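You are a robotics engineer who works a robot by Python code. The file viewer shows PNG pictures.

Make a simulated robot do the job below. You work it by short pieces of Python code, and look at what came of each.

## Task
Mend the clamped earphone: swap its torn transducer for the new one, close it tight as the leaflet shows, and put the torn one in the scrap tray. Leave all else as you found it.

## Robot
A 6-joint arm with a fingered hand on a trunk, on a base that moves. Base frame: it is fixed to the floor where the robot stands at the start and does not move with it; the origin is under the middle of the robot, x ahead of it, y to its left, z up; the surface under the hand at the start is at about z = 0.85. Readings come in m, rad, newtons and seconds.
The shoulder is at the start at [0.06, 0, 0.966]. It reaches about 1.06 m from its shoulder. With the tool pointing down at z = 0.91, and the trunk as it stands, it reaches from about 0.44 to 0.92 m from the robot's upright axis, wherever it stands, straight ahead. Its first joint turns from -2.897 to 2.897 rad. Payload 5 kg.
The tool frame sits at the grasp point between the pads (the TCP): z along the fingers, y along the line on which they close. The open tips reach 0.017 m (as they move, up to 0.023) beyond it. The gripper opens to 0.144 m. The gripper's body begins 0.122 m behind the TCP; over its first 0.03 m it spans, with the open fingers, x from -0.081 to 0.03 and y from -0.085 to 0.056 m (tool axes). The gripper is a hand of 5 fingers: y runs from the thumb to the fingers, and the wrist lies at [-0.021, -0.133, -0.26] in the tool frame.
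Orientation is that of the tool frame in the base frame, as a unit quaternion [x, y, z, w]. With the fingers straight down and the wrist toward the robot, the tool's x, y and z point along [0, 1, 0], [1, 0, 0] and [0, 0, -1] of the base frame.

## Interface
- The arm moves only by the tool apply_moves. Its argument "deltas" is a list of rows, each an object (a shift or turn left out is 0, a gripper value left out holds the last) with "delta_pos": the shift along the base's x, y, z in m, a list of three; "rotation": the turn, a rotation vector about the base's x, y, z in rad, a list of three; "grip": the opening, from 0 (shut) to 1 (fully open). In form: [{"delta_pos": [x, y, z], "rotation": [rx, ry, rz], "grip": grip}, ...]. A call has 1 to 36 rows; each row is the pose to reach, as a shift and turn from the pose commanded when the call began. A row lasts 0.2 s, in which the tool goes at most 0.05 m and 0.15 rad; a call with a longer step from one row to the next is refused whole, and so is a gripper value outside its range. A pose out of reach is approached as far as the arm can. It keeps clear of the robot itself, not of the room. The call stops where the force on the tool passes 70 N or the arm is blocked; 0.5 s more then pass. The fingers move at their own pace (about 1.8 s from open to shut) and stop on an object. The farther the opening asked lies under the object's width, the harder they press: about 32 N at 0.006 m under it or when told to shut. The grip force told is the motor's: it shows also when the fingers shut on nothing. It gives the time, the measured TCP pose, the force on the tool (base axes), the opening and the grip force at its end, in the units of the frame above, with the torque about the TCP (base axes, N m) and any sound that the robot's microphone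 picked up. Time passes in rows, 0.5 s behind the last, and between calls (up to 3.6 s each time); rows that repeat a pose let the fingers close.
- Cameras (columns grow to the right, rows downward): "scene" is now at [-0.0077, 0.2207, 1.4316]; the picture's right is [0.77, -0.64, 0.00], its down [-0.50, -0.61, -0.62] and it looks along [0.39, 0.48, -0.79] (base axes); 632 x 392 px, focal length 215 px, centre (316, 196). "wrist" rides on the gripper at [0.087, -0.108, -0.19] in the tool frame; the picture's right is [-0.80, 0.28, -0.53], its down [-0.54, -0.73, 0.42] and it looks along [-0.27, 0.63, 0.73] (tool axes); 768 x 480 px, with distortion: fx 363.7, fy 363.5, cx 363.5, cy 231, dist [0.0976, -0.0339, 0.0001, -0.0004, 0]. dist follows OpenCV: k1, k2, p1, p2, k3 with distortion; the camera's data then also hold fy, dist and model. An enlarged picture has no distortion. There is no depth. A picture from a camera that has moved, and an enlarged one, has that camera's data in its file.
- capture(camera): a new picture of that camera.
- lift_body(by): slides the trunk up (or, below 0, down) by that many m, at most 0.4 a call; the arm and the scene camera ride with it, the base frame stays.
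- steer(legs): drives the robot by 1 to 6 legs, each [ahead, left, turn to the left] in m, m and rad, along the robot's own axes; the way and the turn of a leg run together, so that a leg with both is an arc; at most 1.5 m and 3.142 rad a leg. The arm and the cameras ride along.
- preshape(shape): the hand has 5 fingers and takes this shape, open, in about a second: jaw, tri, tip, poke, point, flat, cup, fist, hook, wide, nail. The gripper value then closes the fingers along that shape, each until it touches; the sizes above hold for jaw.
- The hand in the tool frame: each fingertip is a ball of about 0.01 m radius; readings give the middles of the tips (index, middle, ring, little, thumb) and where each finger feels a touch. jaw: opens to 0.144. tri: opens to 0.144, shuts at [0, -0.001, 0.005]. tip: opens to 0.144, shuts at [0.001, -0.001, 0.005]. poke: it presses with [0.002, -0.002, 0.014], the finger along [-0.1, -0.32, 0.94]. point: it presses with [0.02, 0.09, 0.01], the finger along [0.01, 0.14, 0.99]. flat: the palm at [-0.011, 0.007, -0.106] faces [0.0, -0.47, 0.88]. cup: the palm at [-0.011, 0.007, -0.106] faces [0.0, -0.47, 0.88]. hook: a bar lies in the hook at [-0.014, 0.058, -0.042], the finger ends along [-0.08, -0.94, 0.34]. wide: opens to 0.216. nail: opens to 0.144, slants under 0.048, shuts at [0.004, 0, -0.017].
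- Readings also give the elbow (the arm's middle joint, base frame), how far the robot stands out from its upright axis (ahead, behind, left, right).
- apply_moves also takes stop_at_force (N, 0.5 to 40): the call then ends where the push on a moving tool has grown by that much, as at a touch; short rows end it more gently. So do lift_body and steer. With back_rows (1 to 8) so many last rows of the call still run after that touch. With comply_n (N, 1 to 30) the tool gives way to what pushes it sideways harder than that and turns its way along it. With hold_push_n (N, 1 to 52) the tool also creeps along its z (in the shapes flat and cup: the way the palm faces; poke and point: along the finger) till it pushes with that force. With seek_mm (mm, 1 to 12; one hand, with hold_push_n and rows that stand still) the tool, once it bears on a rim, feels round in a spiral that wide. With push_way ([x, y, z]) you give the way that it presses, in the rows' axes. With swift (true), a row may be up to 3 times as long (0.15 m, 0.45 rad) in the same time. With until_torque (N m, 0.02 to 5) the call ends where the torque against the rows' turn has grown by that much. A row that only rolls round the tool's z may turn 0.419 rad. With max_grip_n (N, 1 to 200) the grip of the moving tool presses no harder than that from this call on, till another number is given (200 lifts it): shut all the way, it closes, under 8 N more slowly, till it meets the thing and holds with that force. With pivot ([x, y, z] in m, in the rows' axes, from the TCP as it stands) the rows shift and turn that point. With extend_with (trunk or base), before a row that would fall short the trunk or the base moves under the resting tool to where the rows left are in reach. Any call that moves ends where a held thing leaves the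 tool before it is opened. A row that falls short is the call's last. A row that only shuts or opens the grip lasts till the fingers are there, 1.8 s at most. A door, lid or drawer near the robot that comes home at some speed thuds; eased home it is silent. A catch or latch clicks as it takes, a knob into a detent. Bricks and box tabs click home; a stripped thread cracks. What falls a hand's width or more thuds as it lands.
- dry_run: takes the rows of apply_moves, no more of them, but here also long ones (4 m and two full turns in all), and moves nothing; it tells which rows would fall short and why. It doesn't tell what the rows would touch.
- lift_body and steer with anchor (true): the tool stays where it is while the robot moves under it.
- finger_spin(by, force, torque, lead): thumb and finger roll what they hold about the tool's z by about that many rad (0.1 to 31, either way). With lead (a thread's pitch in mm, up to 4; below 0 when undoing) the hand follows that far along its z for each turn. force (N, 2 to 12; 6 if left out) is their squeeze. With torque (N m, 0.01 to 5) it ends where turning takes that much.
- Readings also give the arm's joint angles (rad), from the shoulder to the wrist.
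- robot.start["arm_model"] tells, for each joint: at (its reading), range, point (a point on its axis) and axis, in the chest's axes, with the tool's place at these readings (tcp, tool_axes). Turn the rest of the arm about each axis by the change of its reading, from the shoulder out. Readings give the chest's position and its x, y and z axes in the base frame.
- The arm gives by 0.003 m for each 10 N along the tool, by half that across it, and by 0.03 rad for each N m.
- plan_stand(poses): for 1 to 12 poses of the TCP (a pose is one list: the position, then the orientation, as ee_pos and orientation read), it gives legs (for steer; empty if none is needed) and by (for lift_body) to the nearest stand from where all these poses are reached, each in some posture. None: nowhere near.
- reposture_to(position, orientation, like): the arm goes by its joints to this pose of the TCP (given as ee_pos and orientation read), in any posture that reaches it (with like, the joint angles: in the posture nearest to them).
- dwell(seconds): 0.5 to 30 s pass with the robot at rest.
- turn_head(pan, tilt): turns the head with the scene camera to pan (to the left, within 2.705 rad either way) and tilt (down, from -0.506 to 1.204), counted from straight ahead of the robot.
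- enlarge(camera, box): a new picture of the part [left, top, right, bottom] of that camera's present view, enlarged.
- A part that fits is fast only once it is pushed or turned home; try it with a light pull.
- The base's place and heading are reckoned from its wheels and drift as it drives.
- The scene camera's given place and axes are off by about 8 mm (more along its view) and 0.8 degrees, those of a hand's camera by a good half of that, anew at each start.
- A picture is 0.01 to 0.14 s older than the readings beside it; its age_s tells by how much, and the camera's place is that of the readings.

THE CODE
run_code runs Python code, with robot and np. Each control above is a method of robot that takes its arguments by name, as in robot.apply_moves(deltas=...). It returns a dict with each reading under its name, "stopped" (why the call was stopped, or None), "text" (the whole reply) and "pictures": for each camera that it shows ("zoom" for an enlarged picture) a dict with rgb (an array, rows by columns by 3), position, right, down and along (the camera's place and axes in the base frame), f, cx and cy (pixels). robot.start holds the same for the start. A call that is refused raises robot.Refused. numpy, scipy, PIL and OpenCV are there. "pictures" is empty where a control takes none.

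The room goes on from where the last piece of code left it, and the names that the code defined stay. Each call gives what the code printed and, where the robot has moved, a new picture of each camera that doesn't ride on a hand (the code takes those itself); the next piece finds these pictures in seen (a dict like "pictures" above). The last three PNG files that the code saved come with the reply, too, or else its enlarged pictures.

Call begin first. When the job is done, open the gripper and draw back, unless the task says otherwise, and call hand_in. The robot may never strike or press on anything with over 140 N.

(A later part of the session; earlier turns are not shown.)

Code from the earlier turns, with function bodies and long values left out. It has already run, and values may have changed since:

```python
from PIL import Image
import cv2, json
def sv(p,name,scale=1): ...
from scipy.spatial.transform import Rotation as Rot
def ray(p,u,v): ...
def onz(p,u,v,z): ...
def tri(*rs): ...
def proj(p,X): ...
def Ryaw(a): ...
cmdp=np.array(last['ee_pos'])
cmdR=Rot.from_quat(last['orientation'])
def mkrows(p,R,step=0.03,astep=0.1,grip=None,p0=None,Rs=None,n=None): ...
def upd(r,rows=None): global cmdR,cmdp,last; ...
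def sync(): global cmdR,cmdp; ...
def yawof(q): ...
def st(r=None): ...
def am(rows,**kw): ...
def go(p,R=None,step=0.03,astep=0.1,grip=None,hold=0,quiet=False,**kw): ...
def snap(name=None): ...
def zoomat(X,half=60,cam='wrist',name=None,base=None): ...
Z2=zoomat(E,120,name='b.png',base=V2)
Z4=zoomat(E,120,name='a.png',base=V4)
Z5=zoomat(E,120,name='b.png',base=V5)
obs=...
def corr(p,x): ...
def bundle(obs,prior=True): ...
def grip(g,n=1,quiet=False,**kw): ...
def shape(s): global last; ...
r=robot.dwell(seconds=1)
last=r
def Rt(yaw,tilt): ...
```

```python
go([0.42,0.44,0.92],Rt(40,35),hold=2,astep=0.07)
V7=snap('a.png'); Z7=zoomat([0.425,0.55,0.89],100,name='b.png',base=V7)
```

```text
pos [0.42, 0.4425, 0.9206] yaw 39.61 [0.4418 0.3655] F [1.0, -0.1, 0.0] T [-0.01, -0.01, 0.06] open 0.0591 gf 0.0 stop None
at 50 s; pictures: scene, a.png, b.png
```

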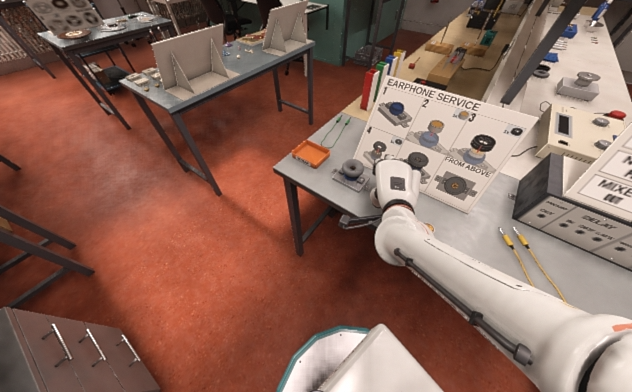

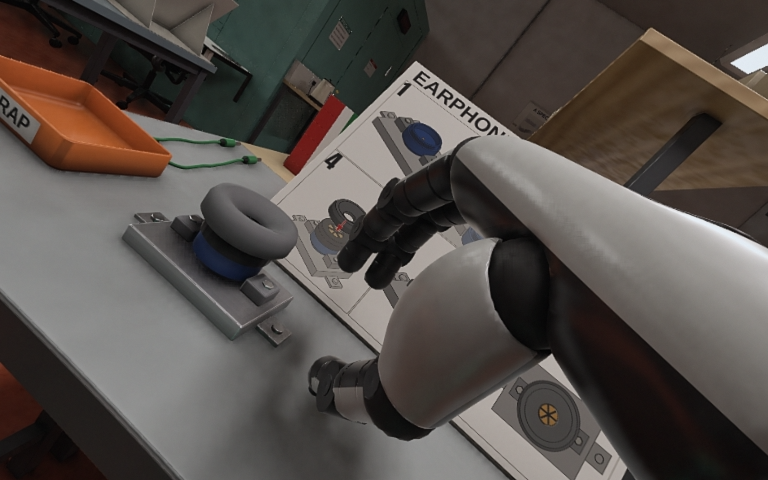

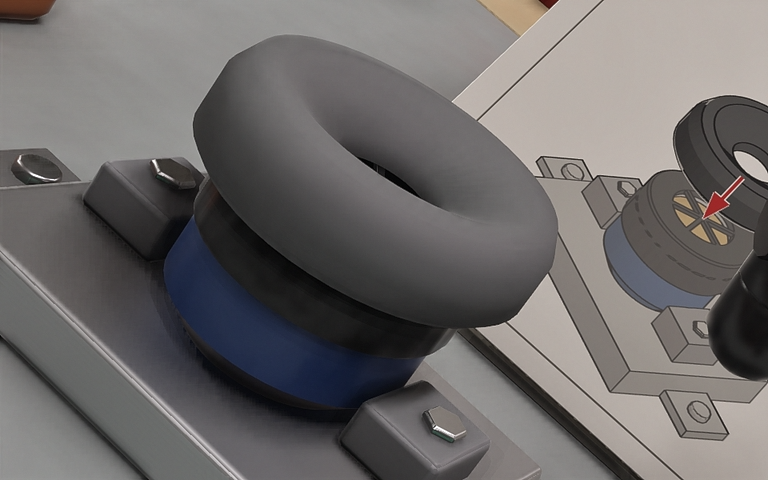

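```python
Z7b=zoomat([0.425,0.55,0.87],135,name='a.png',base=V7)
obs.append((Z7,dict(sL=(38,166),hL=(173,170),hR=(445,420),BR=(541,470))))
HE,P=bundle(obs)
def C(p): return corr(p,HE)
def circ(c,r,z,n=90): 
    a=np.linspace(0,2*np.pi,n); return np.stack([c[0]+r*np.cos(a),c[1]+r*np.sin(a),np.full(n,z)],1)
def overlay(p,curves,name,scale=2):
    im=cv2.resize(p['rgb'],None,fx=scale,fy=scale,interpolation=cv2.INTER_CUBIC).copy()
    cols=[(255,0,0),(0,255,0),(255,255,0),(0,255,255),(255,0,255),(255,128,0),(255,255,255)]
    for i,c in enumerate(curves):
        for u,v in proj(C(p),c):
            if abs(u)<1e4 and abs(v)<1e4: cv2.circle(im,(int(round((u+.5)*scale)),int(round((v+.5)*scale))),1,cols[i%7],-1)
    Image.fromarray(im).save(name)
def axis_rz(p,u,v,c):
    # silhouette point: closest approach of ray to vertical axis
    o,d=ray(C(p),u,v); t=((c[:2]-o[:2])@d[:2])/(d[:2]@d[:2]); X=o+t*d
    return round(float(np.linalg.norm(X[:2]-c[:2])),4),round(float(X[2]),4)
EC=P['g'].copy()
for n,uv in dict(cushL1=(193,125),cushL2=(228,60),cushR1=(557,232),cushR2=(518,313),capL=(194,213),capL2=(206,178),capR=(442,348),cupL=(165,265),cupR=(415,370)).items(): print(n,axis_rz(Z7,*uv,EC))
```

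```text
rms mm 0.696815015345452 x [ 0.0069 -0.0076 -0.0039 -0.0101  0.0082 -0.001 ] sd [0.0006 0.0008 0.0005 0.0017 0.0012 0.0008]
BL [0.4483 0.6111 0.8677] [0.0004 0.0003 0.0011]
BR [0.4752 0.5072 0.8658] [0.0003 0.0002 0.0007]
FL [0.3745 0.5922 0.8649] [0.0002 0.0002 0.0009]
FR [0.4008 0.4881 0.865 ] [0.0002 0.0001 0.0009]
g [0.4248 0.5494 0.909 ] [0.0002 0.0002 0.0009]
hL [0.4146 0.5886 0.8812] [0.0002 0.0002 0.0006]
hR [0.4345 0.5113 0.8803] [0.0003 0.0002 0.0007]
sL [0.4076 0.6145 0.8594] [0.0003 0.0003 0.0006]
sR [0.4406 0.4852 0.8598] [0.0003 0.0002 0.001 ]
cushL1 (0.0371, 0.9018)
cushL2 (0.0381, 0.9171)
cushR1 (0.0326, 0.9237)
cushR2 (0.036, 0.9044)
capL (0.0282, 0.8847)
capL2 (0.0299, 0.8928)
capR (0.0276, 0.8877)
cupL (0.0275, 0.8714)
cupR (0.0258, 0.8799)
at 50 s; pictures: a.png
```

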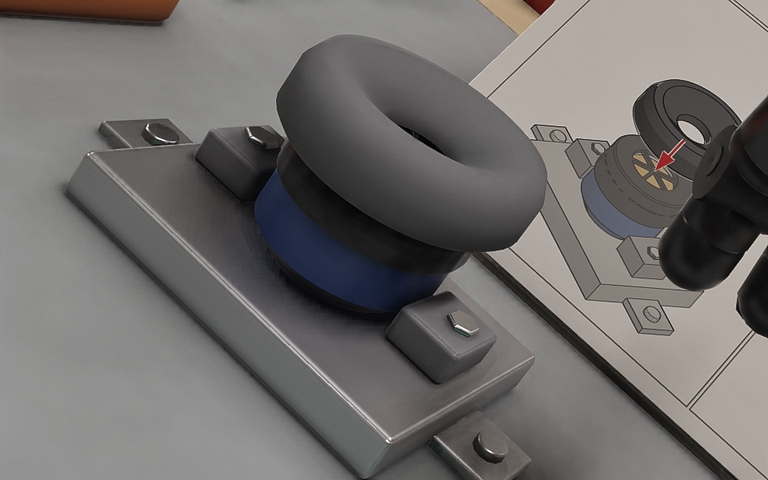

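```python
obs.append((Z7b,dict(sL=(162,131),hL=(260,134),hR=(462,320),BR=(534,357),FR=(388,441),FL=(90,153),sR=(490,443))))
HE,P=bundle(obs)
EC=P['g'].copy()
print('plate bottom',axis_rz(Z7b,66,192,P['FL']))
overlay(Z7,[circ(EC,0.036,0.906),circ(EC,0.036,0.918),circ(EC,0.029,0.887),circ(EC,0.027,0.873)],'a.png',1.5)
overlay(Z4,[circ(EC,0.036,0.906),circ(EC,0.036,0.918)],'b.png',1.5)
overlay(Z2,[circ(EC,0.036,0.906),circ(EC,0.036,0.918)],'c.png',1.5)
```

```text
rms mm 0.7202173681877702 x [ 0.0077 -0.0062 -0.0033 -0.0069  0.0054 -0.0005] sd [0.0005 0.0007 0.0004 0.0016 0.0011 0.0007]
BL [0.4478 0.611  0.8682] [0.0004 0.0003 0.001 ]
BR [0.4749 0.5072 0.8658] [0.0003 0.0002 0.0005]
FL [0.374  0.5921 0.8655] [0.0002 0.0002 0.0006]
FR [0.4007 0.4882 0.8654] [0.0002 0.0001 0.0006]
g [0.4246 0.5492 0.909 ] [0.0002 0.0002 0.0007]
hL [0.4142 0.5885 0.881 ] [0.0002 0.0002 0.0005]
hR [0.4345 0.5113 0.8803] [0.0002 0.0002 0.0005]
sL [0.4073 0.6145 0.8595] [0.0002 0.0003 0.0005]
sR [0.4406 0.4853 0.8594] [0.0002 0.0002 0.0006]
plate bottom (0.0012, 0.853)
at 50 s; pictures: a.png, b.png, c.png
```

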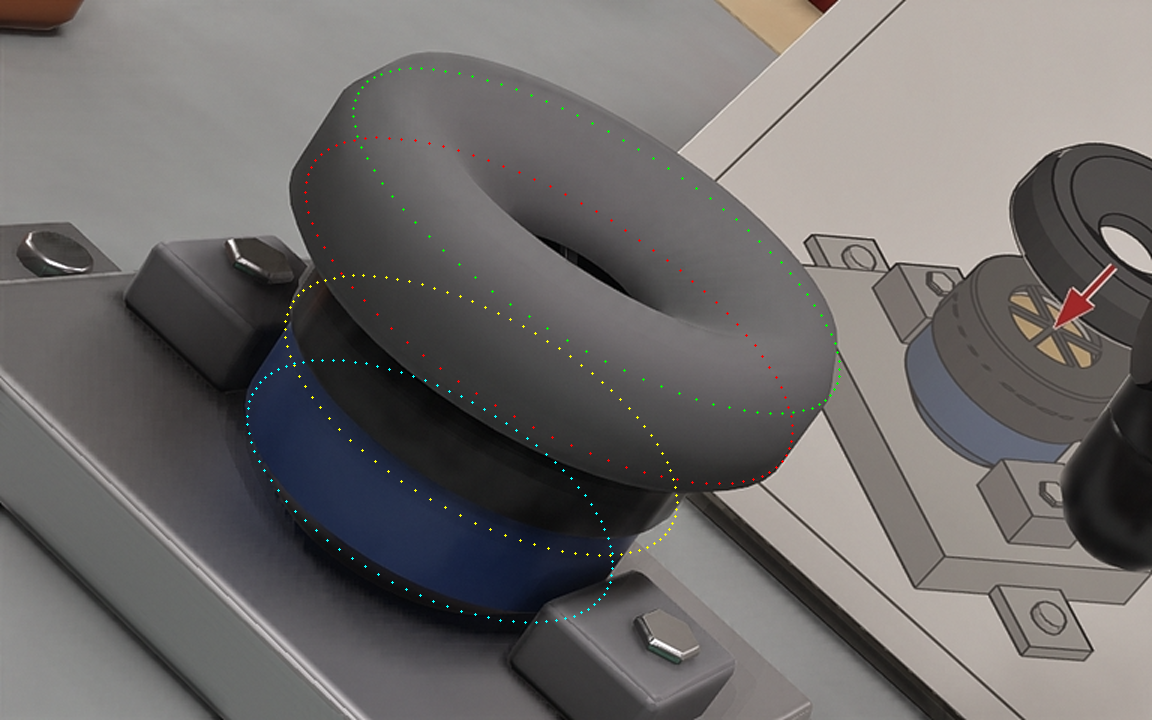

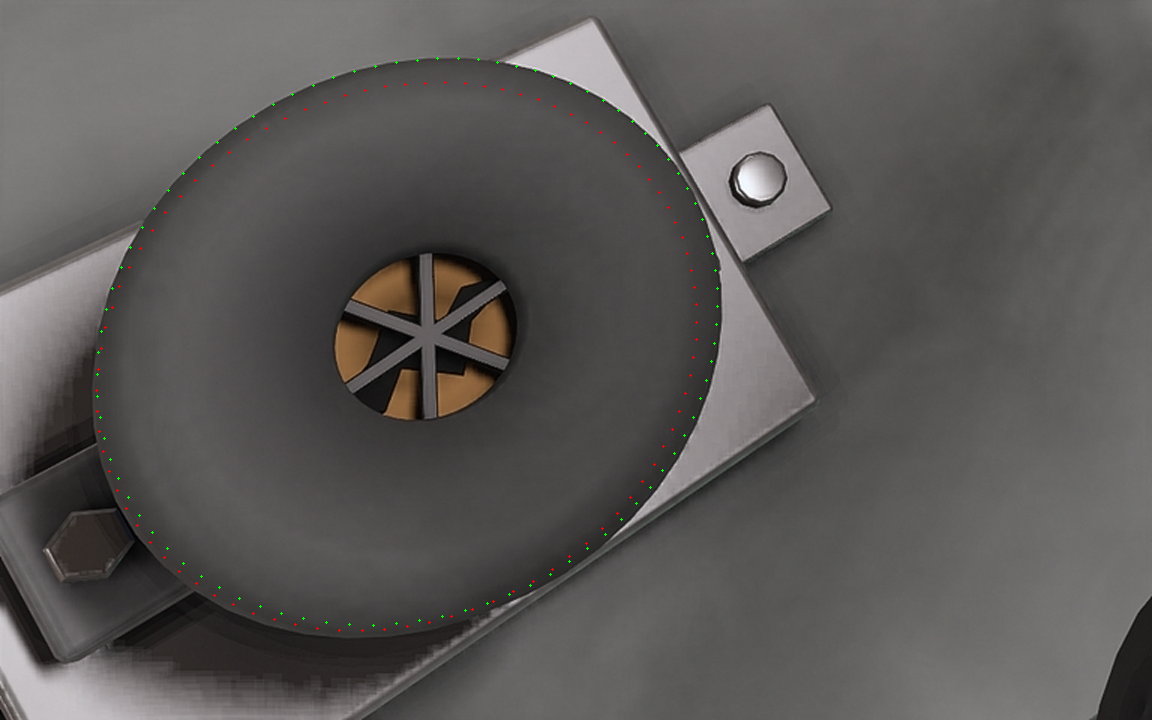

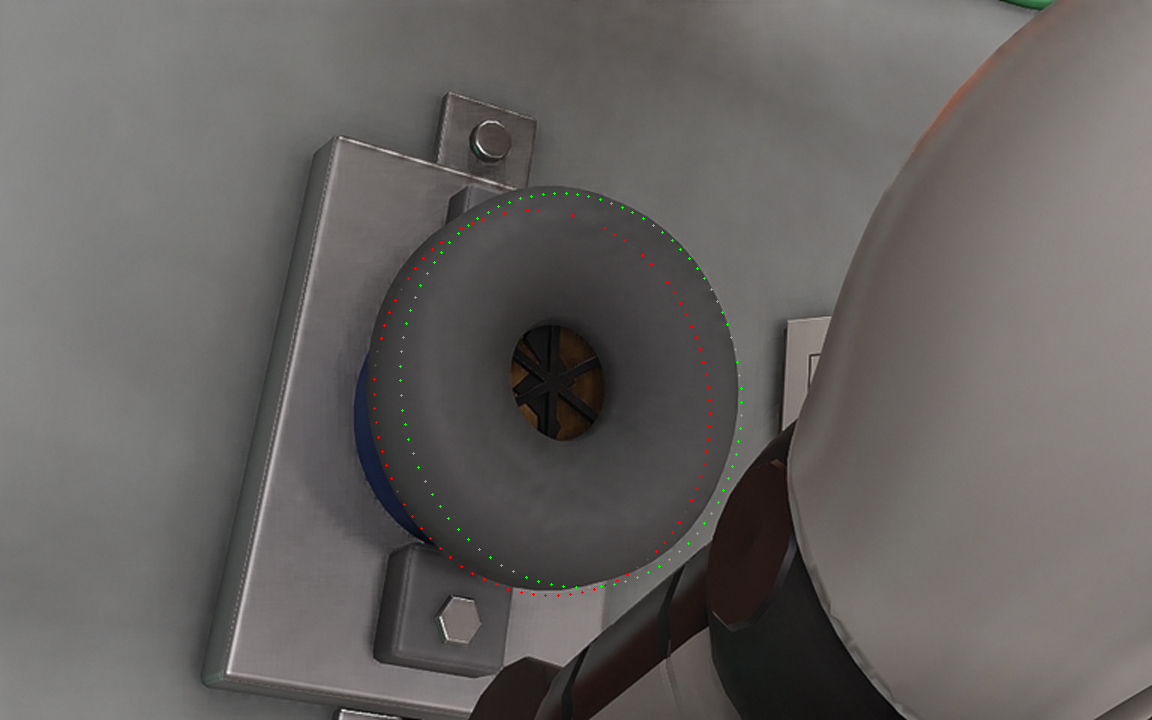

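```python
def fine(p,R=None,tol=0.0005,it=4,quiet=False,**kw):
    global cmdp,cmdR
    if R is not None and not isinstance(R,Rot): R=Ryaw(R)
    for i in range(it):
        e=np.array(p)-np.array(last['ee_pos'])
        rv=np.zeros(3) if R is None else (R*Rot.from_quat(last['orientation']).inv()).as_rotvec()
        if np.abs(e).max()<tol and np.linalg.norm(rv)<0.006: break
        if np.linalg.norm(rv)<0.006: rv=np.zeros(3)
        assert np.linalg.norm(e)<0.012 and np.linalg.norm(rv)<0.06,(e,rv)
        r=am([{'delta_pos':e.tolist(),'rotation':rv.tolist()}]*2,**kw)
        if r['stopped']: break
    cmdp=np.array(last['ee_pos']) if last['stopped'] else np.array(p,float)
    if R is not None and not last['stopped']: cmdR=R
    if not quiet: st()
def ydir(yaw): return np.array([np.cos(np.radians(yaw)),np.sin(np.radians(yaw)),0])
EC=np.array([0.4247,0.5494,0.909])
def at(c,z,yaw,off=0): 
    p=np.array([c[0],c[1],z])+off*ydir(yaw); return p
go([0.41,0.46,0.98],30,astep=0.08,grip=0.68)
go(at(EC,0.97,30),30,hold=1)
fine(at(EC,0.97,30,-0.0008),30)
go(at(EC,0.913,30,-0.0008),30,step=0.01,stop_at_force=5)
fine(at(EC,0.913,30,-0.0008),30)
print(last['fingertips'])
V=snap('a.png'); Z=zoomat(EC,110,name='b.png',base=V)
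zoomat(EC,40,cam='scene',name='c.png')
print(last['text'])
```

```text
pos [0.4108, 0.4608, 0.9806] yaw 29.74 [-0.001  -0.0017] F [-0.2, 0.1, 0.3] T [0.01, 0.05, 0.03] open 0.0964 gf 0.1 stop None
pos [0.4251, 0.5506, 0.9706] yaw 29.74 [ 0.0007 -0.0027] F [-0.2, -0.4, -0.8] T [0.02, -0.04, 0.01] open 0.0964 gf 0.0 stop None
pos [0.4234, 0.548, 0.9721] yaw 29.84 [ 0.0017 -0.001 ] F [0.3, 0.9, 0.1] T [0.02, 0.02, -0.02] open 0.0964 gf 0.0 stop None
pos [0.4243, 0.5463, 0.9132] yaw 29.84 [-0.001  -0.0017] F [1.3, 0.4, -0.1] T [0.05, 0.02, -0.01] open 0.0964 gf 0.1 stop None
pos [0.4231, 0.5499, 0.9118] yaw 29.84 [ 0.0017 -0.001 ] F [-0.2, -0.3, 0.1] T [-0.03, 0.04, 0.0] open 0.0964 gf 0.1 stop None
[[0.0121, 0.0591, 0.0059], [-0.0133, 0.0585, 0.0045], [-0.0351, -0.0093, -0.0795], [-0.0522, -0.0103, -0.0877], [-0.0004, -0.0599, 0.0037]]
t: 60.5
ee_pos: [0.4231, 0.5499, 0.9118]
orientation: [0.501, 0.865, 0.0, 0.001]
wrist_force: [-0.2, -0.3, 0.1]
torque: [-0.03, 0.04, 0.0]
opening: 0.0964
grasp_force: 0.1
shape: tri
fingertips: [[0.0121, 0.0591, 0.0059], [-0.0133, 0.0585, 0.0045], [-0.0351, -0.0093, -0.0795], [-0.0522, -0.0103, -0.0877], [-0.0004, -0.0599, 0.0037]]
joint angles: [-1.063, 0.281, 0.0, 1.686, -0.726, 0.778, 0.672]
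elbow: [0.1275, 0.1209, 1.2954]
joints allow a turn about the tool's z of: [1.745, -0.349]
trunk travel left (down, up): [-0.375, 0.215]
robot x, y, heading: [-0.0022, 0.0018, 0.001]
stands out: [0.523, 0.319, 0.615, 0.319]
chest position: [0.0002, 0.0011, 0.9658]
chest axes: [[1.0, 0.0, -0.0004], [0.0, 1.0, -0.0018], [0.0004, 0.0018, 1.0]]
head pan, tilt: [0.883, 0.902]
at 61 s; pictures: scene, a.png, b.png, c.png
```

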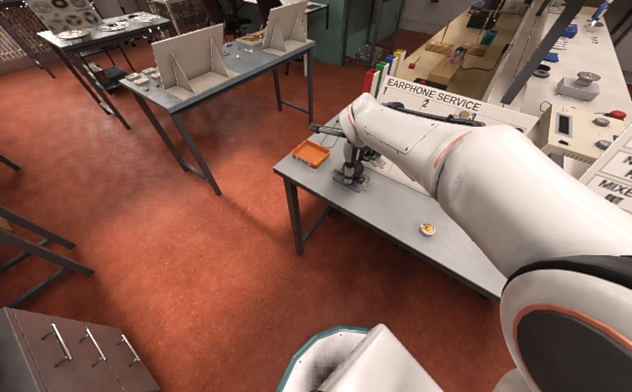

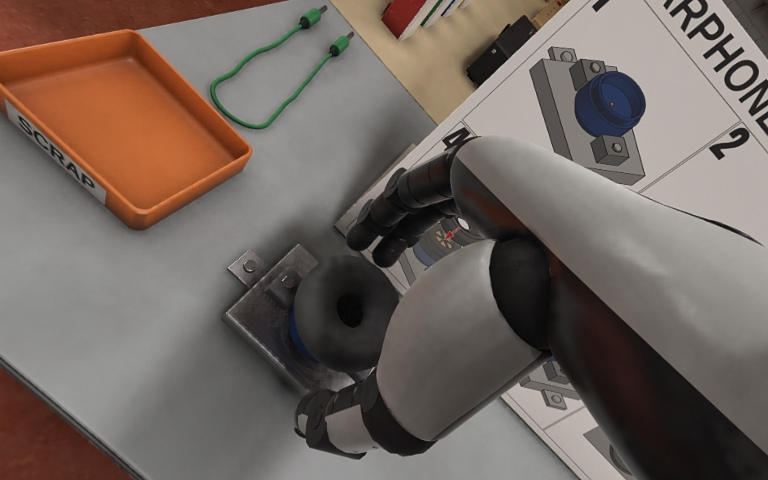

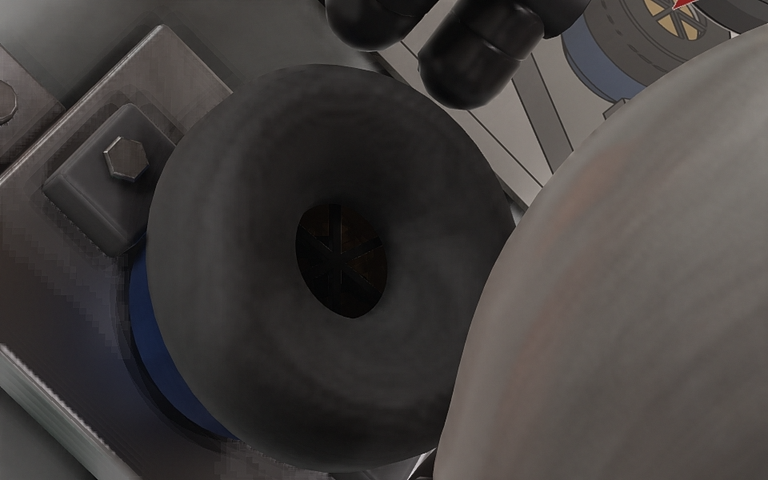

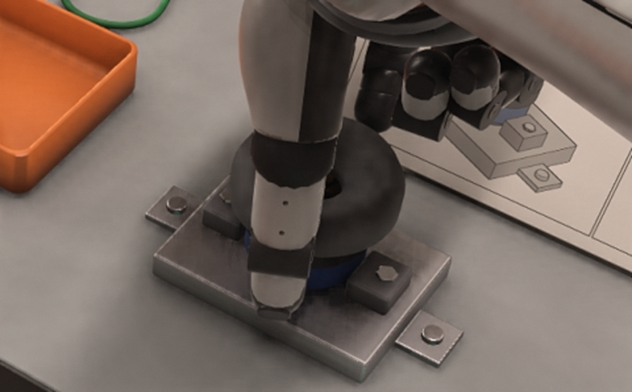

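```python
r=grip(0.3,n=3,max_grip_n=15); print(r['text'])
V=snap('a.png')
```

```text
pos [0.4243, 0.5495, 0.9112] yaw 29.74 [ 0.0017 -0.001 ] F [3.3, 0.9, 0.8] T [0.01, -0.07, -0.01] open 0.065 gf 15.0 stop None
t: 62.4
ee_pos: [0.4243, 0.5495, 0.9112]
orientation: [0.502, 0.865, 0.0, 0.001]
wrist_force: [3.3, 0.9, 0.8]
mean force: [1.79, 0.97, 0.02]
torque: [0.01, -0.07, -0.01]
opening: 0.065
grasp_force: 15.0
shape: tri
fingertips: [[0.0133, 0.0444, 0.0059], [-0.013, 0.043, 0.0056], [-0.0355, -0.0093, -0.0906], [-0.0517, -0.0083, -0.0981], [0.0009, -0.0431, 0.0042]]
touch: [[0.0124, 0.0361, 0.0058], [-0.0095, 0.0365, 0.0058], -, -, [0.0012, -0.0341, 0.0042]]
joint angles: [-1.063, 0.283, 0.0, 1.684, -0.728, 0.778, 0.674]
elbow: [0.1275, 0.1209, 1.2954]
joints allow a turn about the tool's z of: [1.745, -0.349]
trunk travel left (down, up): [-0.375, 0.215]
robot x, y, heading: [-0.0022, 0.0018, 0.001]
stands out: [0.516, 0.319, 0.612, 0.319]
chest position: [0.0004, 0.0012, 0.9658]
chest axes: [[1.0, 0.0, -0.0006], [0.0, 1.0, -0.0019], [0.0006, 0.0019, 1.0]]
head pan, tilt: [0.883, 0.902]
at 62 s; pictures: scene, a.png
```

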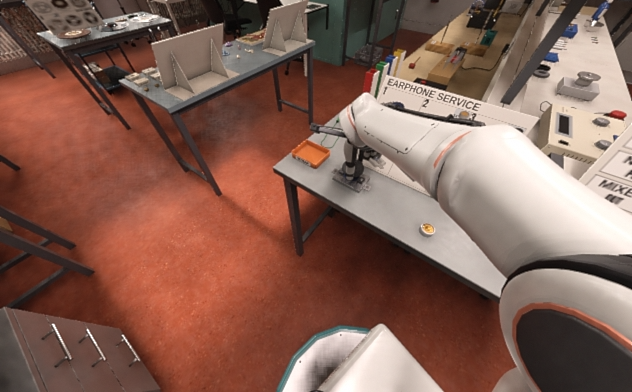

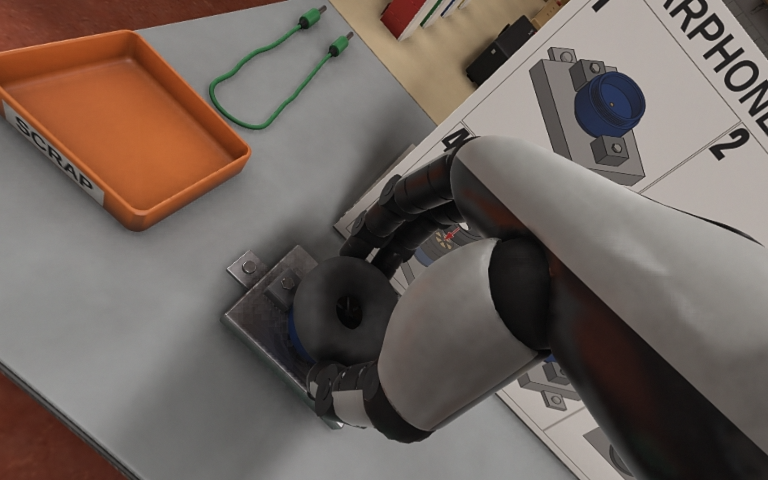

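```python
def rel(d,n=1,hold=2,rot=None,quiet=False,**kw):
    d=np.array(d,float); rot=np.zeros(3) if rot is None else np.array(rot,float)
    rows=[{'delta_pos':(d*i/n).tolist(),'rotation':(rot*i/n).tolist()} for i in range(1,n+1)]
    rows+=[rows[-1]]*hold
    r=am(rows,**kw)
    if not quiet: s2(r)
    return r
def s2(r=None):
    r=r or last
    extra=[l for l in r['text'].split('\n') if any(w in l.lower() for w in ['sound','heard','click','thud','crack','microphone'])]
    print('pos',r['ee_pos'],'yaw',yawof(r['orientation'])[0],'F',r.get('mean force',r['wrist_force']),'T',r['torque'],'open',r['opening'],'gf',r['grasp_force'],'stop',r['stopped'],extra)
cush_grasp=dict(pos=np.array(last['ee_pos']),q=last['orientation'])
for i in range(8):
    r=rel([0,0,0.0015])
    if r['stopped'] or abs(r.get('mean force',r['wrist_force'])[2])>18: break
print(last['text'])
V=snap('a.png'); zoomat(EC,40,cam='scene',name='c.png')
```

```text
pos [0.4242, 0.5492, 0.9115] yaw 29.74 F [3.25, 2.52, -3.14] T [0.04, -0.06, -0.01] open 0.065 gf 14.8 stop None []
pos [0.4242, 0.5491, 0.9117] yaw 29.74 F [3.31, 3.56, -4.97] T [0.0, -0.07, 0.0] open 0.065 gf 15.1 stop None []
pos [0.422, 0.5494, 0.9128] yaw 29.74 F [2.84, 2.79, -6.72] T [0.0, -0.08, -0.01] open 0.0647 gf 15.2 stop None []
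pos [0.4215, 0.5492, 0.9162] yaw 29.74 F [0.74, 0.59, -0.14] T [0.0, 0.02, -0.03] open 0.0647 gf 15.0 stop None ['heard: pop']
pos [0.4232, 0.5493, 0.9191] yaw 29.74 F [0.36, 0.16, -0.34] T [-0.04, -0.03, 0.0] open 0.0638 gf 15.3 stop None []
pos [0.4231, 0.5483, 0.9219] yaw 29.74 F [-0.28, -0.31, -0.62] T [0.0, 0.01, 0.0] open 0.0638 gf 14.7 stop None []
pos [0.4221, 0.549, 0.9217] yaw 29.74 F [0.08, 0.27, -0.27] T [0.0, 0.0, 0.02] open 0.0638 gf 15.0 stop None []
pos [0.4235, 0.5484, 0.9238] yaw 29.74 F [-0.01, -0.1, -0.35] T [0.01, 0.03, -0.05] open 0.0638 gf 14.8 stop None []
t: 68.1
ee_pos: [0.4235, 0.5484, 0.9238]
orientation: [0.502, 0.865, 0.0, 0.001]
wrist_force: [0.5, 0.1, 0.0]
mean force: [-0.01, -0.1, -0.35]
torque: [0.01, 0.03, -0.05]
opening: 0.0638
grasp_force: 14.8
shape: tri
fingertips: [[0.013, 0.0432, 0.007], [-0.0131, 0.0423, 0.0054], [-0.0348, -0.0063, -0.0923], [-0.0521, -0.0078, -0.1002], [0.0002, -0.0429, 0.0037]]
touch: [[0.0128, 0.0362, 0.0058], [-0.0091, 0.0352, 0.0067], -, -, [0.0015, -0.0347, 0.0043]]
joint angles: [-1.063, 0.271, 0.0, 1.669, -0.716, 0.806, 0.642]
elbow: [0.1253, 0.1145, 1.2952]
joints allow a turn about the tool's z of: [1.745, -2.269]
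trunk travel left (down, up): [-0.375, 0.215]
robot x, y, heading: [-0.0022, 0.0018, 0.001]
stands out: [0.515, 0.319, 0.611, 0.319]
chest position: [0.0002, 0.001, 0.9658]
chest axes: [[1.0, 0.0, -0.0004], [0.0, 1.0, -0.0018], [0.0004, 0.0018, 1.0]]
head pan, tilt: [0.883, 0.902]
at 68 s; pictures: scene, a.png, c.png
```

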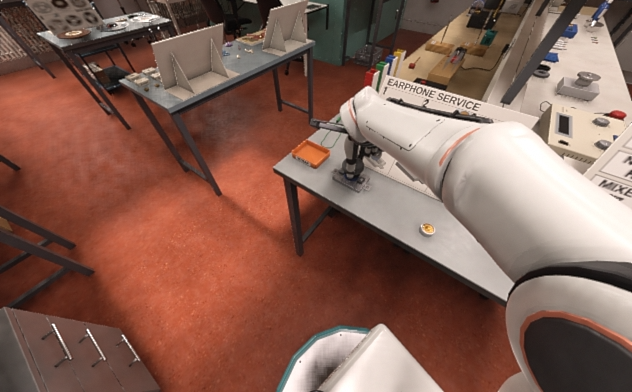

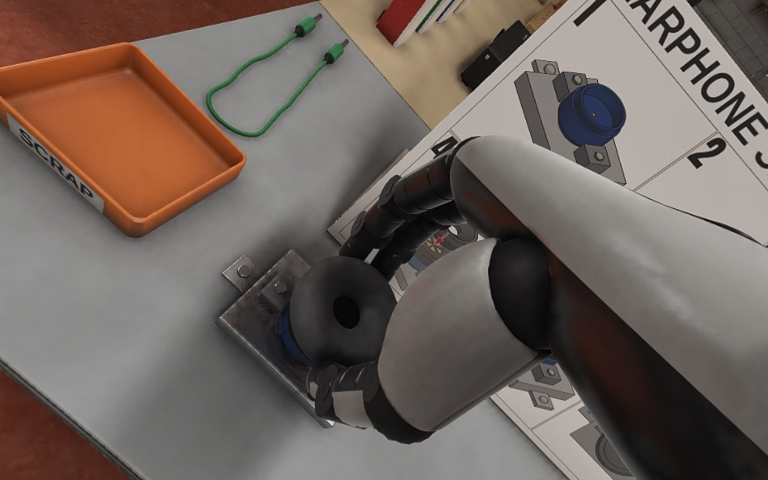

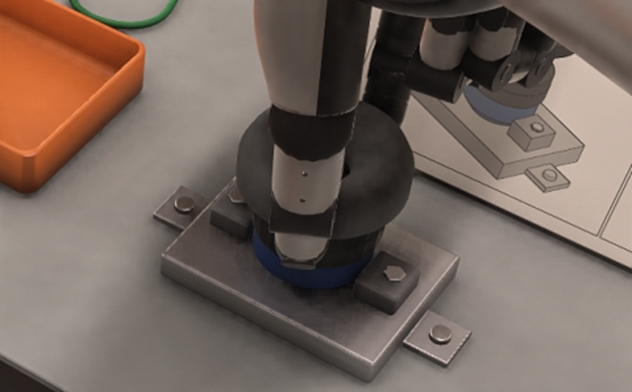

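```python
sync()
go(at(EC,0.96,30),30,step=0.015)
V=snap('a.png')
CU=np.array([0.428,0.412])
go(at(CU,0.95,30),25,step=0.025)
go(at(CU,0.878,30),25,step=0.015,hold=2)
r=go(at(CU,0.858,30),25,step=0.001,stop_at_force=3); print(r['text'])
V=snap('b.png'); zoomat([*CU,0.86],40,cam='scene',name='c.png')
```

```text
pos [0.4242, 0.5505, 0.9601] yaw 29.74 [ 0.0017 -0.001 ] F [0.0, -0.6, 0.1] T [0.0, -0.05, -0.01] open 0.0638 gf 14.6 stop None
pos [0.4267, 0.4125, 0.95] yaw 25.16 [-0.0012  0.0055] F [-0.5, 0.1, -0.3] T [-0.04, 0.02, 0.01] open 0.0638 gf 15.2 stop None
pos [0.4269, 0.4115, 0.8785] yaw 25.16 [-0.0006  0.0028] F [0.5, -0.1, -0.3] T [0.03, 0.05, 0.01] open 0.0631 gf 15.3 stop None
pos [0.4257, 0.4123, 0.8671] yaw 25.16 [-0.0006  0.0028] F [-0.1, -0.7, -0.9] T [-0.01, 0.0, -0.01] open 0.0631 gf 14.7 stop stopped in row 15: the force on the tool changed by as much as was asked; the commanded pose now lies on the row's line, as far along as the tool got
t: 75.8
ee_pos: [0.4257, 0.4123, 0.8671]
orientation: [0.536, 0.844, 0.001, -0.001]
wrist_force: [-0.1, -0.7, -0.9]
torque: [-0.01, 0.0, -0.01]
opening: 0.0631
grasp_force: 14.7
shape: tri
fingertips: [[0.013, 0.0432, 0.007], [-0.0131, 0.0423, 0.0054], [-0.0355, -0.0059, -0.0925], [-0.0521, -0.0078, -0.1002], [-0.0006, -0.0428, 0.0047]]
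touch: [[0.0121, 0.0355, 0.0057], [-0.0102, 0.0347, 0.0058], -, -, [0.001, -0.0357, 0.0046]]
joint angles: [-0.922, 0.044, 0.0, 2.1, -0.773, 0.569, 0.822]
elbow: [0.0887, 0.0433, 1.3147]
joints allow a turn about the tool's z of: [3.491, -0.175]
trunk travel left (down, up): [-0.375, 0.215]
robot x, y, heading: [-0.0022, 0.0018, 0.001]
stands out: [0.52, 0.319, 0.471, 0.319]
chest position: [0.0001, 0.0009, 0.9646]
chest axes: [[1.0, 0.0, -0.0003], [0.0, 1.0, -0.0013], [0.0003, 0.0013, 1.0]]
head pan, tilt: [0.883, 0.902]
stopped in row 15: the force on the tool changed by as much as was asked; the commanded pose now lies on the row's line, as far along as the tool got
at 76 s; pictures: scene, a.png, b.png, c.png
```

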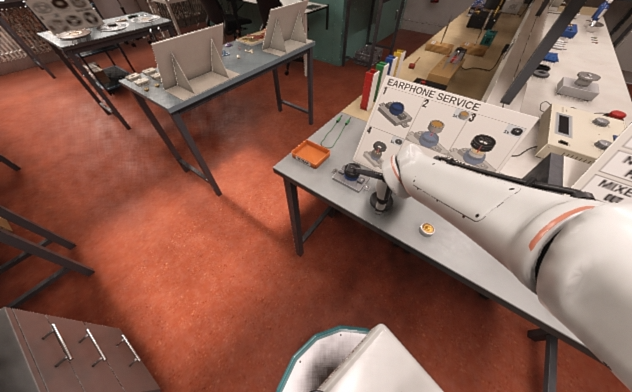

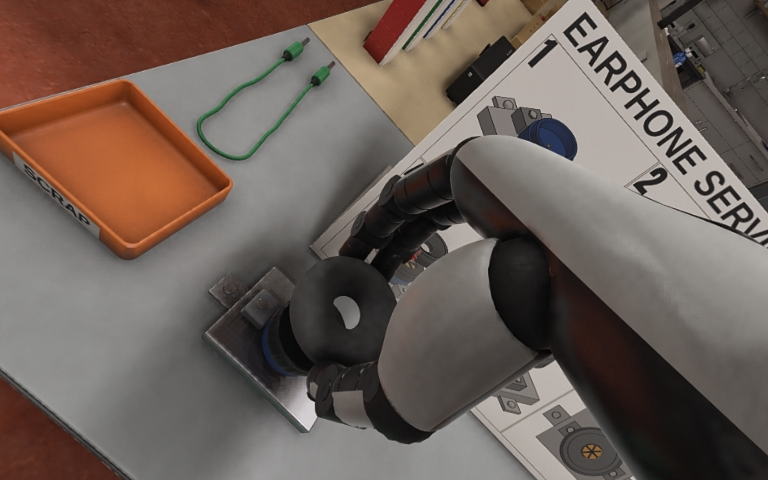

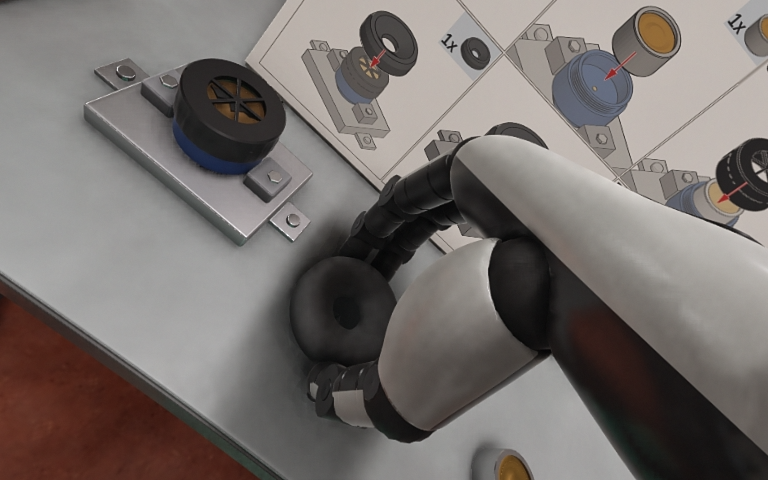

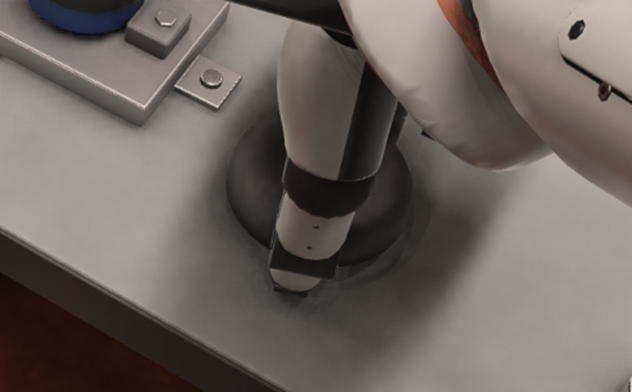

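```python
Vcush_held=V
rows=[{'grip':g} for g in [0.47,0.5,0.54,0.6,0.64]]
r=am(rows); s2()
V=snap('a.png')
go(at(CU,0.95,25),25,step=0.015,hold=2)
V8=snap('b.png'); Z8=zoomat(EC-[0,0,0.01],80,name='c.png',base=V8)
N0=np.array([0.455,0.265,0.868])
```

```text
pos [0.4266, 0.4123, 0.8683] yaw 25.16 F [-0.04, -0.13, -0.08] T [0.04, 0.03, -0.01] open 0.0921 gf 0.2 stop None []
pos [0.4295, 0.4131, 0.95] yaw 24.75 [-0.0017  0.0011] F [-0.1, -0.5, -0.4] T [-0.01, 0.01, -0.02] open 0.0917 gf 0.0 stop None
at 80 s; pictures: scene, a.png, b.png, c.png
```

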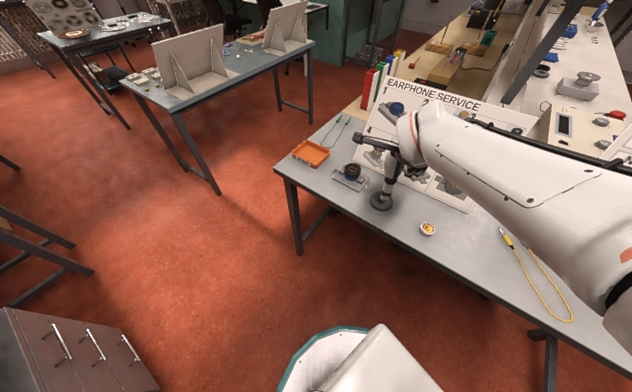

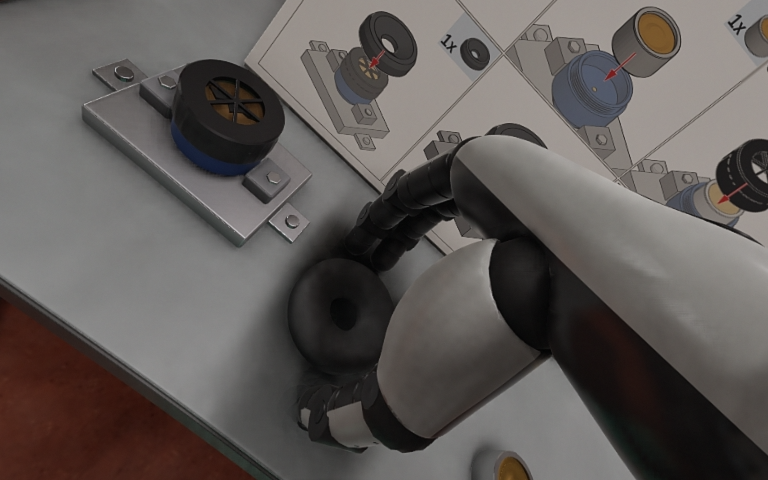

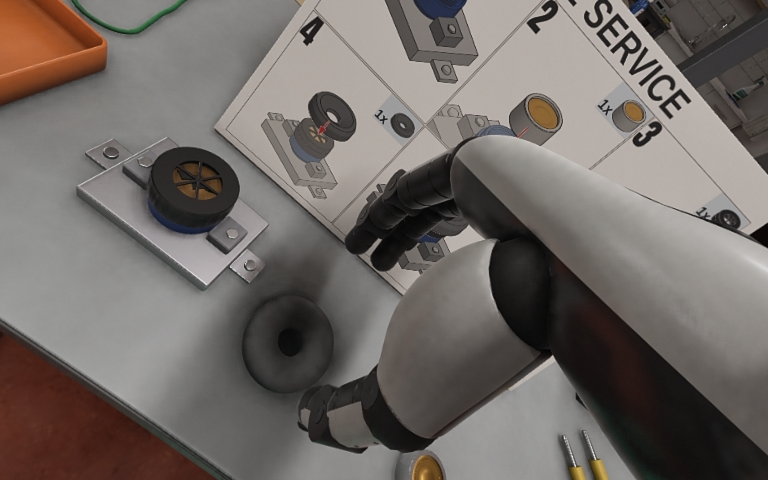

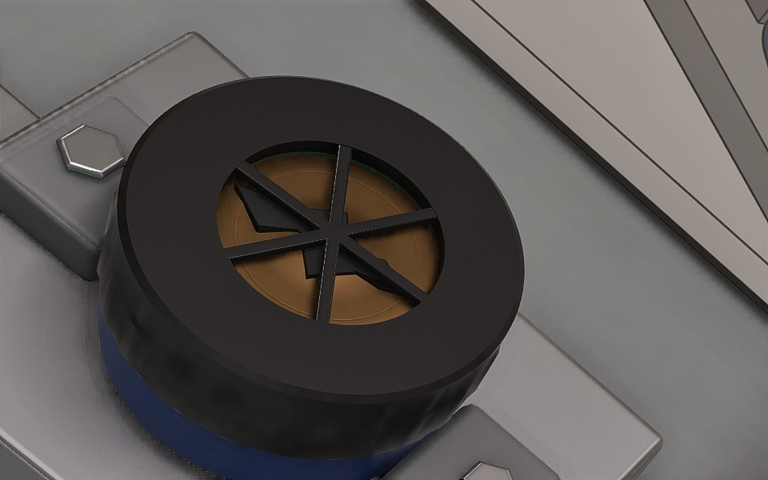

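```python
def rect(p,c,z,half=0.04,n=600,name=None,gain=1.0,circles=()):
    # top-down view: image up = +x, image left = +y
    s=np.linspace(half,-half,n); X,Y=np.meshgrid(c[0]+s,c[1]+s,indexing='ij')
    uv=proj(C(p),np.stack([X.ravel(),Y.ravel(),np.full(n*n,z)],1)).astype(np.float32).reshape(n,n,2)
    im=cv2.remap(p['rgb'],uv[...,0],uv[...,1],cv2.INTER_CUBIC)
    im=np.clip(255*(im/255.)**(1/gain),0,255).astype(np.uint8)
    out=im.copy()
    for r in circles: cv2.circle(out,(n//2,n//2),int(round(r/half*n/2)),(0,255,0),1)
    cv2.drawMarker(out,(n//2,n//2),(255,0,0),cv2.MARKER_CROSS,12,1)
    if name: Image.fromarray(out).save(name)
    return im
def spoke(p,c,z,r0=0.005,r1=0.013):
    a=np.radians(np.arange(0,360,0.5)); rr=np.linspace(r0,r1,10)
    X=np.array([[c[0]+r*np.cos(t),c[1]+r*np.sin(t),z] for t in a for r in rr])
    uv=proj(C(p),X).astype(np.float32).reshape(len(a),len(rr),2)
    im=cv2.remap(p['rgb'].astype(np.float32),uv[...,0],uv[...,1],cv2.INTER_LINEAR)
    s=(im[...,0]-im[...,2]).mean(1)
    ph=np.angle(-(s*np.exp(6j*a)).sum())/6
    return round(float(np.degrees(ph)%60),1)
rect(Z8,EC,0.909,name='a.png',gain=1.5,circles=[0.0275,0.0285])
print('spoke',spoke(Z8,EC,0.909),spoke(Z4,EC,0.909),spoke(Z5,EC,0.909))
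p0=at(EC,0.903,0)
rows=mkrows(p0,Ryaw(25),n=3)
base=rows[-1]
for sgn in (1,-1):
    rr=rows+[{'delta_pos':base['delta_pos'],'rotation':[0,0,sgn*np.radians(a)]} for a in range(10,180,10)]
    print(sgn,robot.dry_run(deltas=rr)['text'])
```

```text
spoke 50.0 51.8 50.1
1 would fall short: row 18, 19, 20 (row 18: joint 6 at its end (1 is at the shoulder); short by 0.002 m and 0.087 rad; no clear posture reaches the last pose from here; it does with the base 0.071 m ahead and 0.071 to the left; it does with the tool turned by [0.14, -0.506, 0.0] rad about the base axes; with extend_with the robot looks for a place from which the rows are in reach)
fingertips at the last pose, as now bent (base frame): [[0.375, 0.524, 0.897], [0.369, 0.547, 0.897], [0.427, 0.586, 0.981], [0.424, 0.603, 0.991], [0.481, 0.565, 0.899]]
-1 would fall short: row 14, 15, 16, 17, 18, 19, 20 (row 14: joint 5 at its end (1 is at the shoulder); short by 0.003 m and 0.209 rad; no clear posture reaches the last pose from here; it does with the base 0.071 m ahead and 0.071 to the left and the trunk moved by 0.15; it does with the tool turned by [0.297, -0.436, 0.0] rad about the base axes; with extend_with the robot looks for a place from which the rows are in reach)
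fingertips at the last pose, as now bent (base frame): [[0.387, 0.508, 0.897], [0.373, 0.528, 0.897], [0.414, 0.584, 0.981], [0.406, 0.599, 0.991], [0.473, 0.583, 0.899]]
at 80 s; pictures: scene, a.png
```

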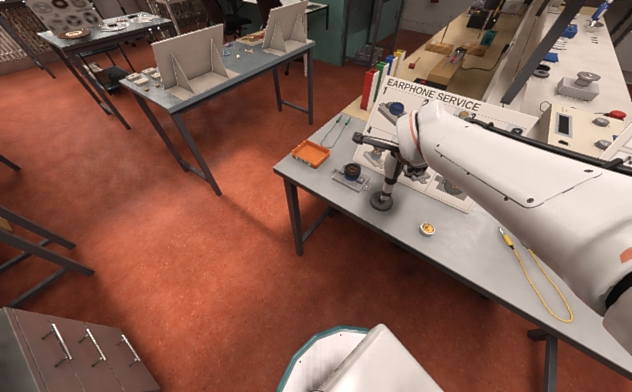

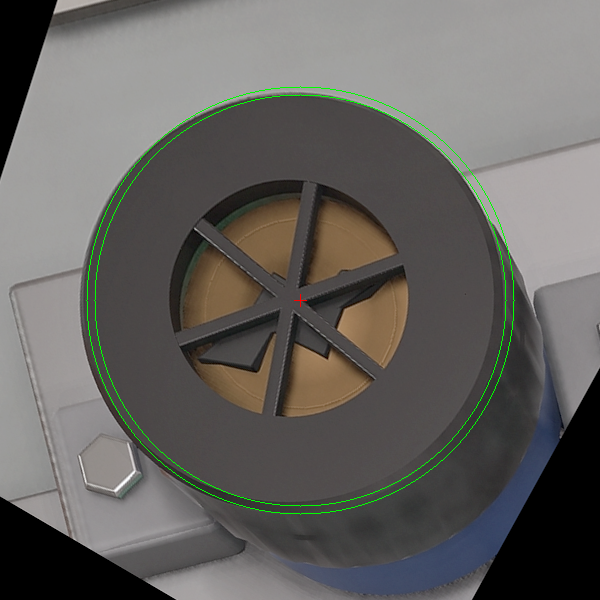

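```python
def fine(p,R=None,tol=0.0007,it=4,gain=0.6,quiet=False,**kw):
    global cmdp,cmdR
    if R is not None and not isinstance(R,Rot): R=Ryaw(R)
    for i in range(it):
        e=np.array(p)-np.array(last['ee_pos'])
        rv=np.zeros(3) if R is None else (R*Rot.from_quat(last['orientation']).inv()).as_rotvec()
        if np.abs(e).max()<tol and np.linalg.norm(rv)<0.007: break
        if np.linalg.norm(rv)<0.007: rv=np.zeros(3)
        assert np.linalg.norm(e)<0.012 and np.linalg.norm(rv)<0.06,(e,rv)
        r=am([{'delta_pos':(gain*e).tolist(),'rotation':(gain*rv).tolist()}]*2,**kw)
        if r['stopped']: break
    if not quiet: s2()
OFF=-0.0008
go(at(EC,0.96,-20,OFF),-20,grip=0.55,hold=1)
go(at(EC,0.925,-20,OFF),-20,step=0.015,hold=1)
go(at(EC,0.903,-20,OFF),-20,step=0.005,hold=1,stop_at_force=5)
fine(at(EC,0.903,-20,OFF),-20)
print(cmdp-np.array(last['ee_pos']))
r=grip(0.2,n=3,max_grip_n=25); print(r['text'])
V=snap('a.png'); Z=zoomat(EC,90,name='b.png',base=V); print(spoke(Z,EC,0.909))
```

```text
pos [0.4259, 0.5497, 0.9602] yaw -20.2 [0.0016 0.0011] F [0.2, 0.1, -0.6] T [-0.03, -0.01, 0.02] open 0.079 gf 0.1 stop None
pos [0.4251, 0.549, 0.9239] yaw -20.11 [ 0.0023 -0.0033] F [0.7, 0.8, 1.4] T [-0.03, 0.0, 0.03] open 0.079 gf 0.0 stop None
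pos [0.4254, 0.5514, 0.9037] yaw -20.11 [ 0.0023 -0.0033] F [0.1, -0.1, 0.0] T [0.03, 0.01, 0.01] open 0.079 gf 0.2 stop None
pos [0.4246, 0.5503, 0.9025] yaw -20.11 F [-0.1, 0.3, 0.4] T [-0.01, -0.02, -0.01] open 0.079 gf 0.1 stop None []
[-0.0024 -0.0004 -0.0008]
pos [0.4247, 0.5503, 0.9021] yaw -20.2 [ 0.0028 -0.0005] F [0.2, -0.1, 0.0] T [0.0, -0.01, -0.1] open 0.047 gf 25.2 stop None
t: 88.5
ee_pos: [0.4247, 0.5503, 0.9021]
orientation: [0.82, 0.572, 0.001, 0.001]
wrist_force: [0.2, -0.1, 0.0]
mean force: [0.53, 0.0, -0.11]
torque: [0.0, -0.01, -0.1]
opening: 0.047
grasp_force: 25.2
shape: tri
fingertips: [[0.0121, 0.0328, 0.0058], [-0.0133, 0.0327, 0.0053], [-0.0352, -0.0084, -0.0903], [-0.0511, -0.0086, -0.0994], [-0.0004, -0.0366, 0.0046]]
touch: [[0.0089, 0.0275, 0.0065], [-0.0089, 0.0273, 0.0059], -, -, [-0.0008, -0.028, 0.0038]]
joint angles: [-1.189, 0.541, 0.0, 1.335, -1.133, 1.56, 1.276]
elbow: [0.142, 0.2016, 1.2512]
joints allow a turn about the tool's z of: [0.873, -1.222]
trunk travel left (down, up): [-0.375, 0.215]
robot x, y, heading: [-0.0022, 0.0018, 0.001]
stands out: [0.505, 0.319, 0.695, 0.319]
chest position: [-0.0006, 0.002, 0.9662]
chest axes: [[1.0, 0.0, -0.0005], [0.0, 1.0, -0.0021], [0.0005, 0.0021, 1.0]]
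head pan, tilt: [0.883, 0.902]
51.7
at 89 s; pictures: scene, a.png, b.png
```

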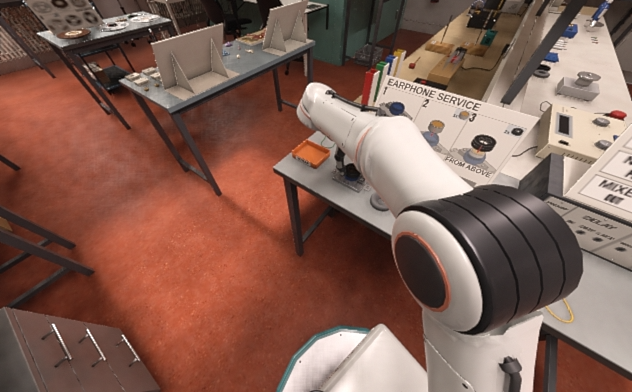

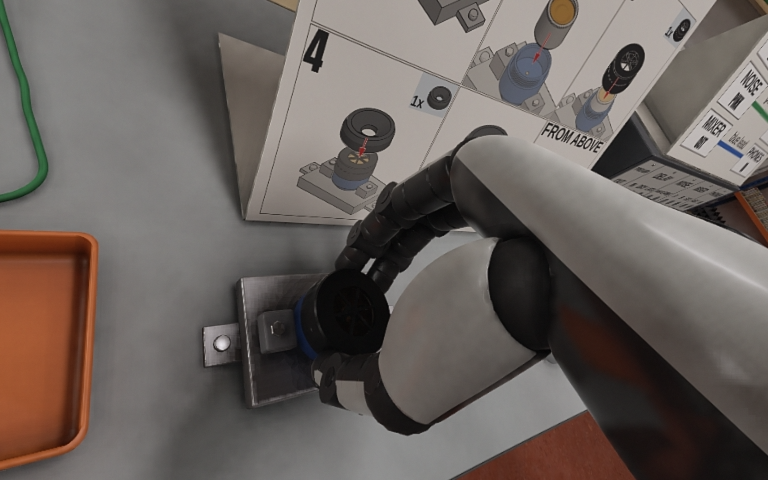

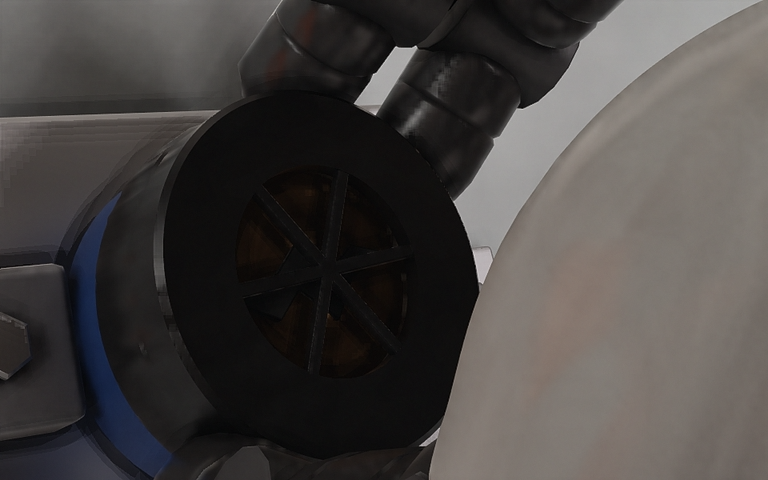

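```python
def spk(z=0.909):
    V=snap(); Z=zoomat(EC,70,base=V); return spoke(Z,EC,z)
for i in range(12):
    r=rel([0,0,0],rot=[0,0,0.02],hold=1,quiet=True)
    print(i,r['ee_pos'],yawof(r['orientation'])[0],r['wrist_force'],r['torque'],spk(),r['stopped'],[l for l in r['text'].split('\n') if 'heard' in l])
    if r['stopped'] or abs(r['torque'][2])>1.3: break
snap('a.png');
```

```text
0 [0.4246, 0.55, 0.902] -19.12 [0.9, -0.1, -0.3] [-0.01, 0.03, -0.09] 52.2 None []
1 [0.4246, 0.5501, 0.902] -18.07 [0.4, -1.8, -0.3] [0.01, 0.0, -0.13] 53.4 None []
2 [0.4246, 0.5501, 0.902] -16.83 [1.1, -0.9, 0.1] [0.02, 0.01, -0.13] 54.5 None []
3 [0.4244, 0.5501, 0.9022] -15.94 [3.5, -2.3, 1.1] [0.01, 0.0, -0.1] 54.5 None []
4 [0.4245, 0.5501, 0.9022] -14.54 [2.2, -1.4, -0.2] [0.01, 0.0, -0.12] 56.3 None []
5 [0.4245, 0.55, 0.9022] -13.49 [2.2, 0.0, -0.2] [-0.07, 0.01, -0.12] 56.7 None []
6 [0.4244, 0.5498, 0.9022] -12.09 [3.5, 1.7, 0.2] [-0.01, 0.01, -0.09] 57.9 None []
7 [0.4246, 0.55, 0.9022] -11.19 [2.2, -0.1, -0.8] [-0.01, 0.03, -0.09] 58.5 None []
8 [0.4245, 0.5502, 0.9022] -9.66 [3.2, 1.4, -0.8] [0.02, -0.03, -0.08] 0.2 None []
9 [0.4246, 0.5504, 0.9021] -8.92 [1.8, -0.1, 0.4] [-0.04, -0.01, -0.05] 1.7 None []
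10 [0.4245, 0.5503, 0.9022] -7.38 [4.1, 1.3, -0.4] [-0.02, 0.01, -0.07] 4.0 None []
11 [0.4246, 0.5502, 0.9022] -6.49 [2.7, 2.5, 0.3] [0.01, 0.02, -0.07] 2.3 None []
at 95 s; pictures: scene, a.png
```

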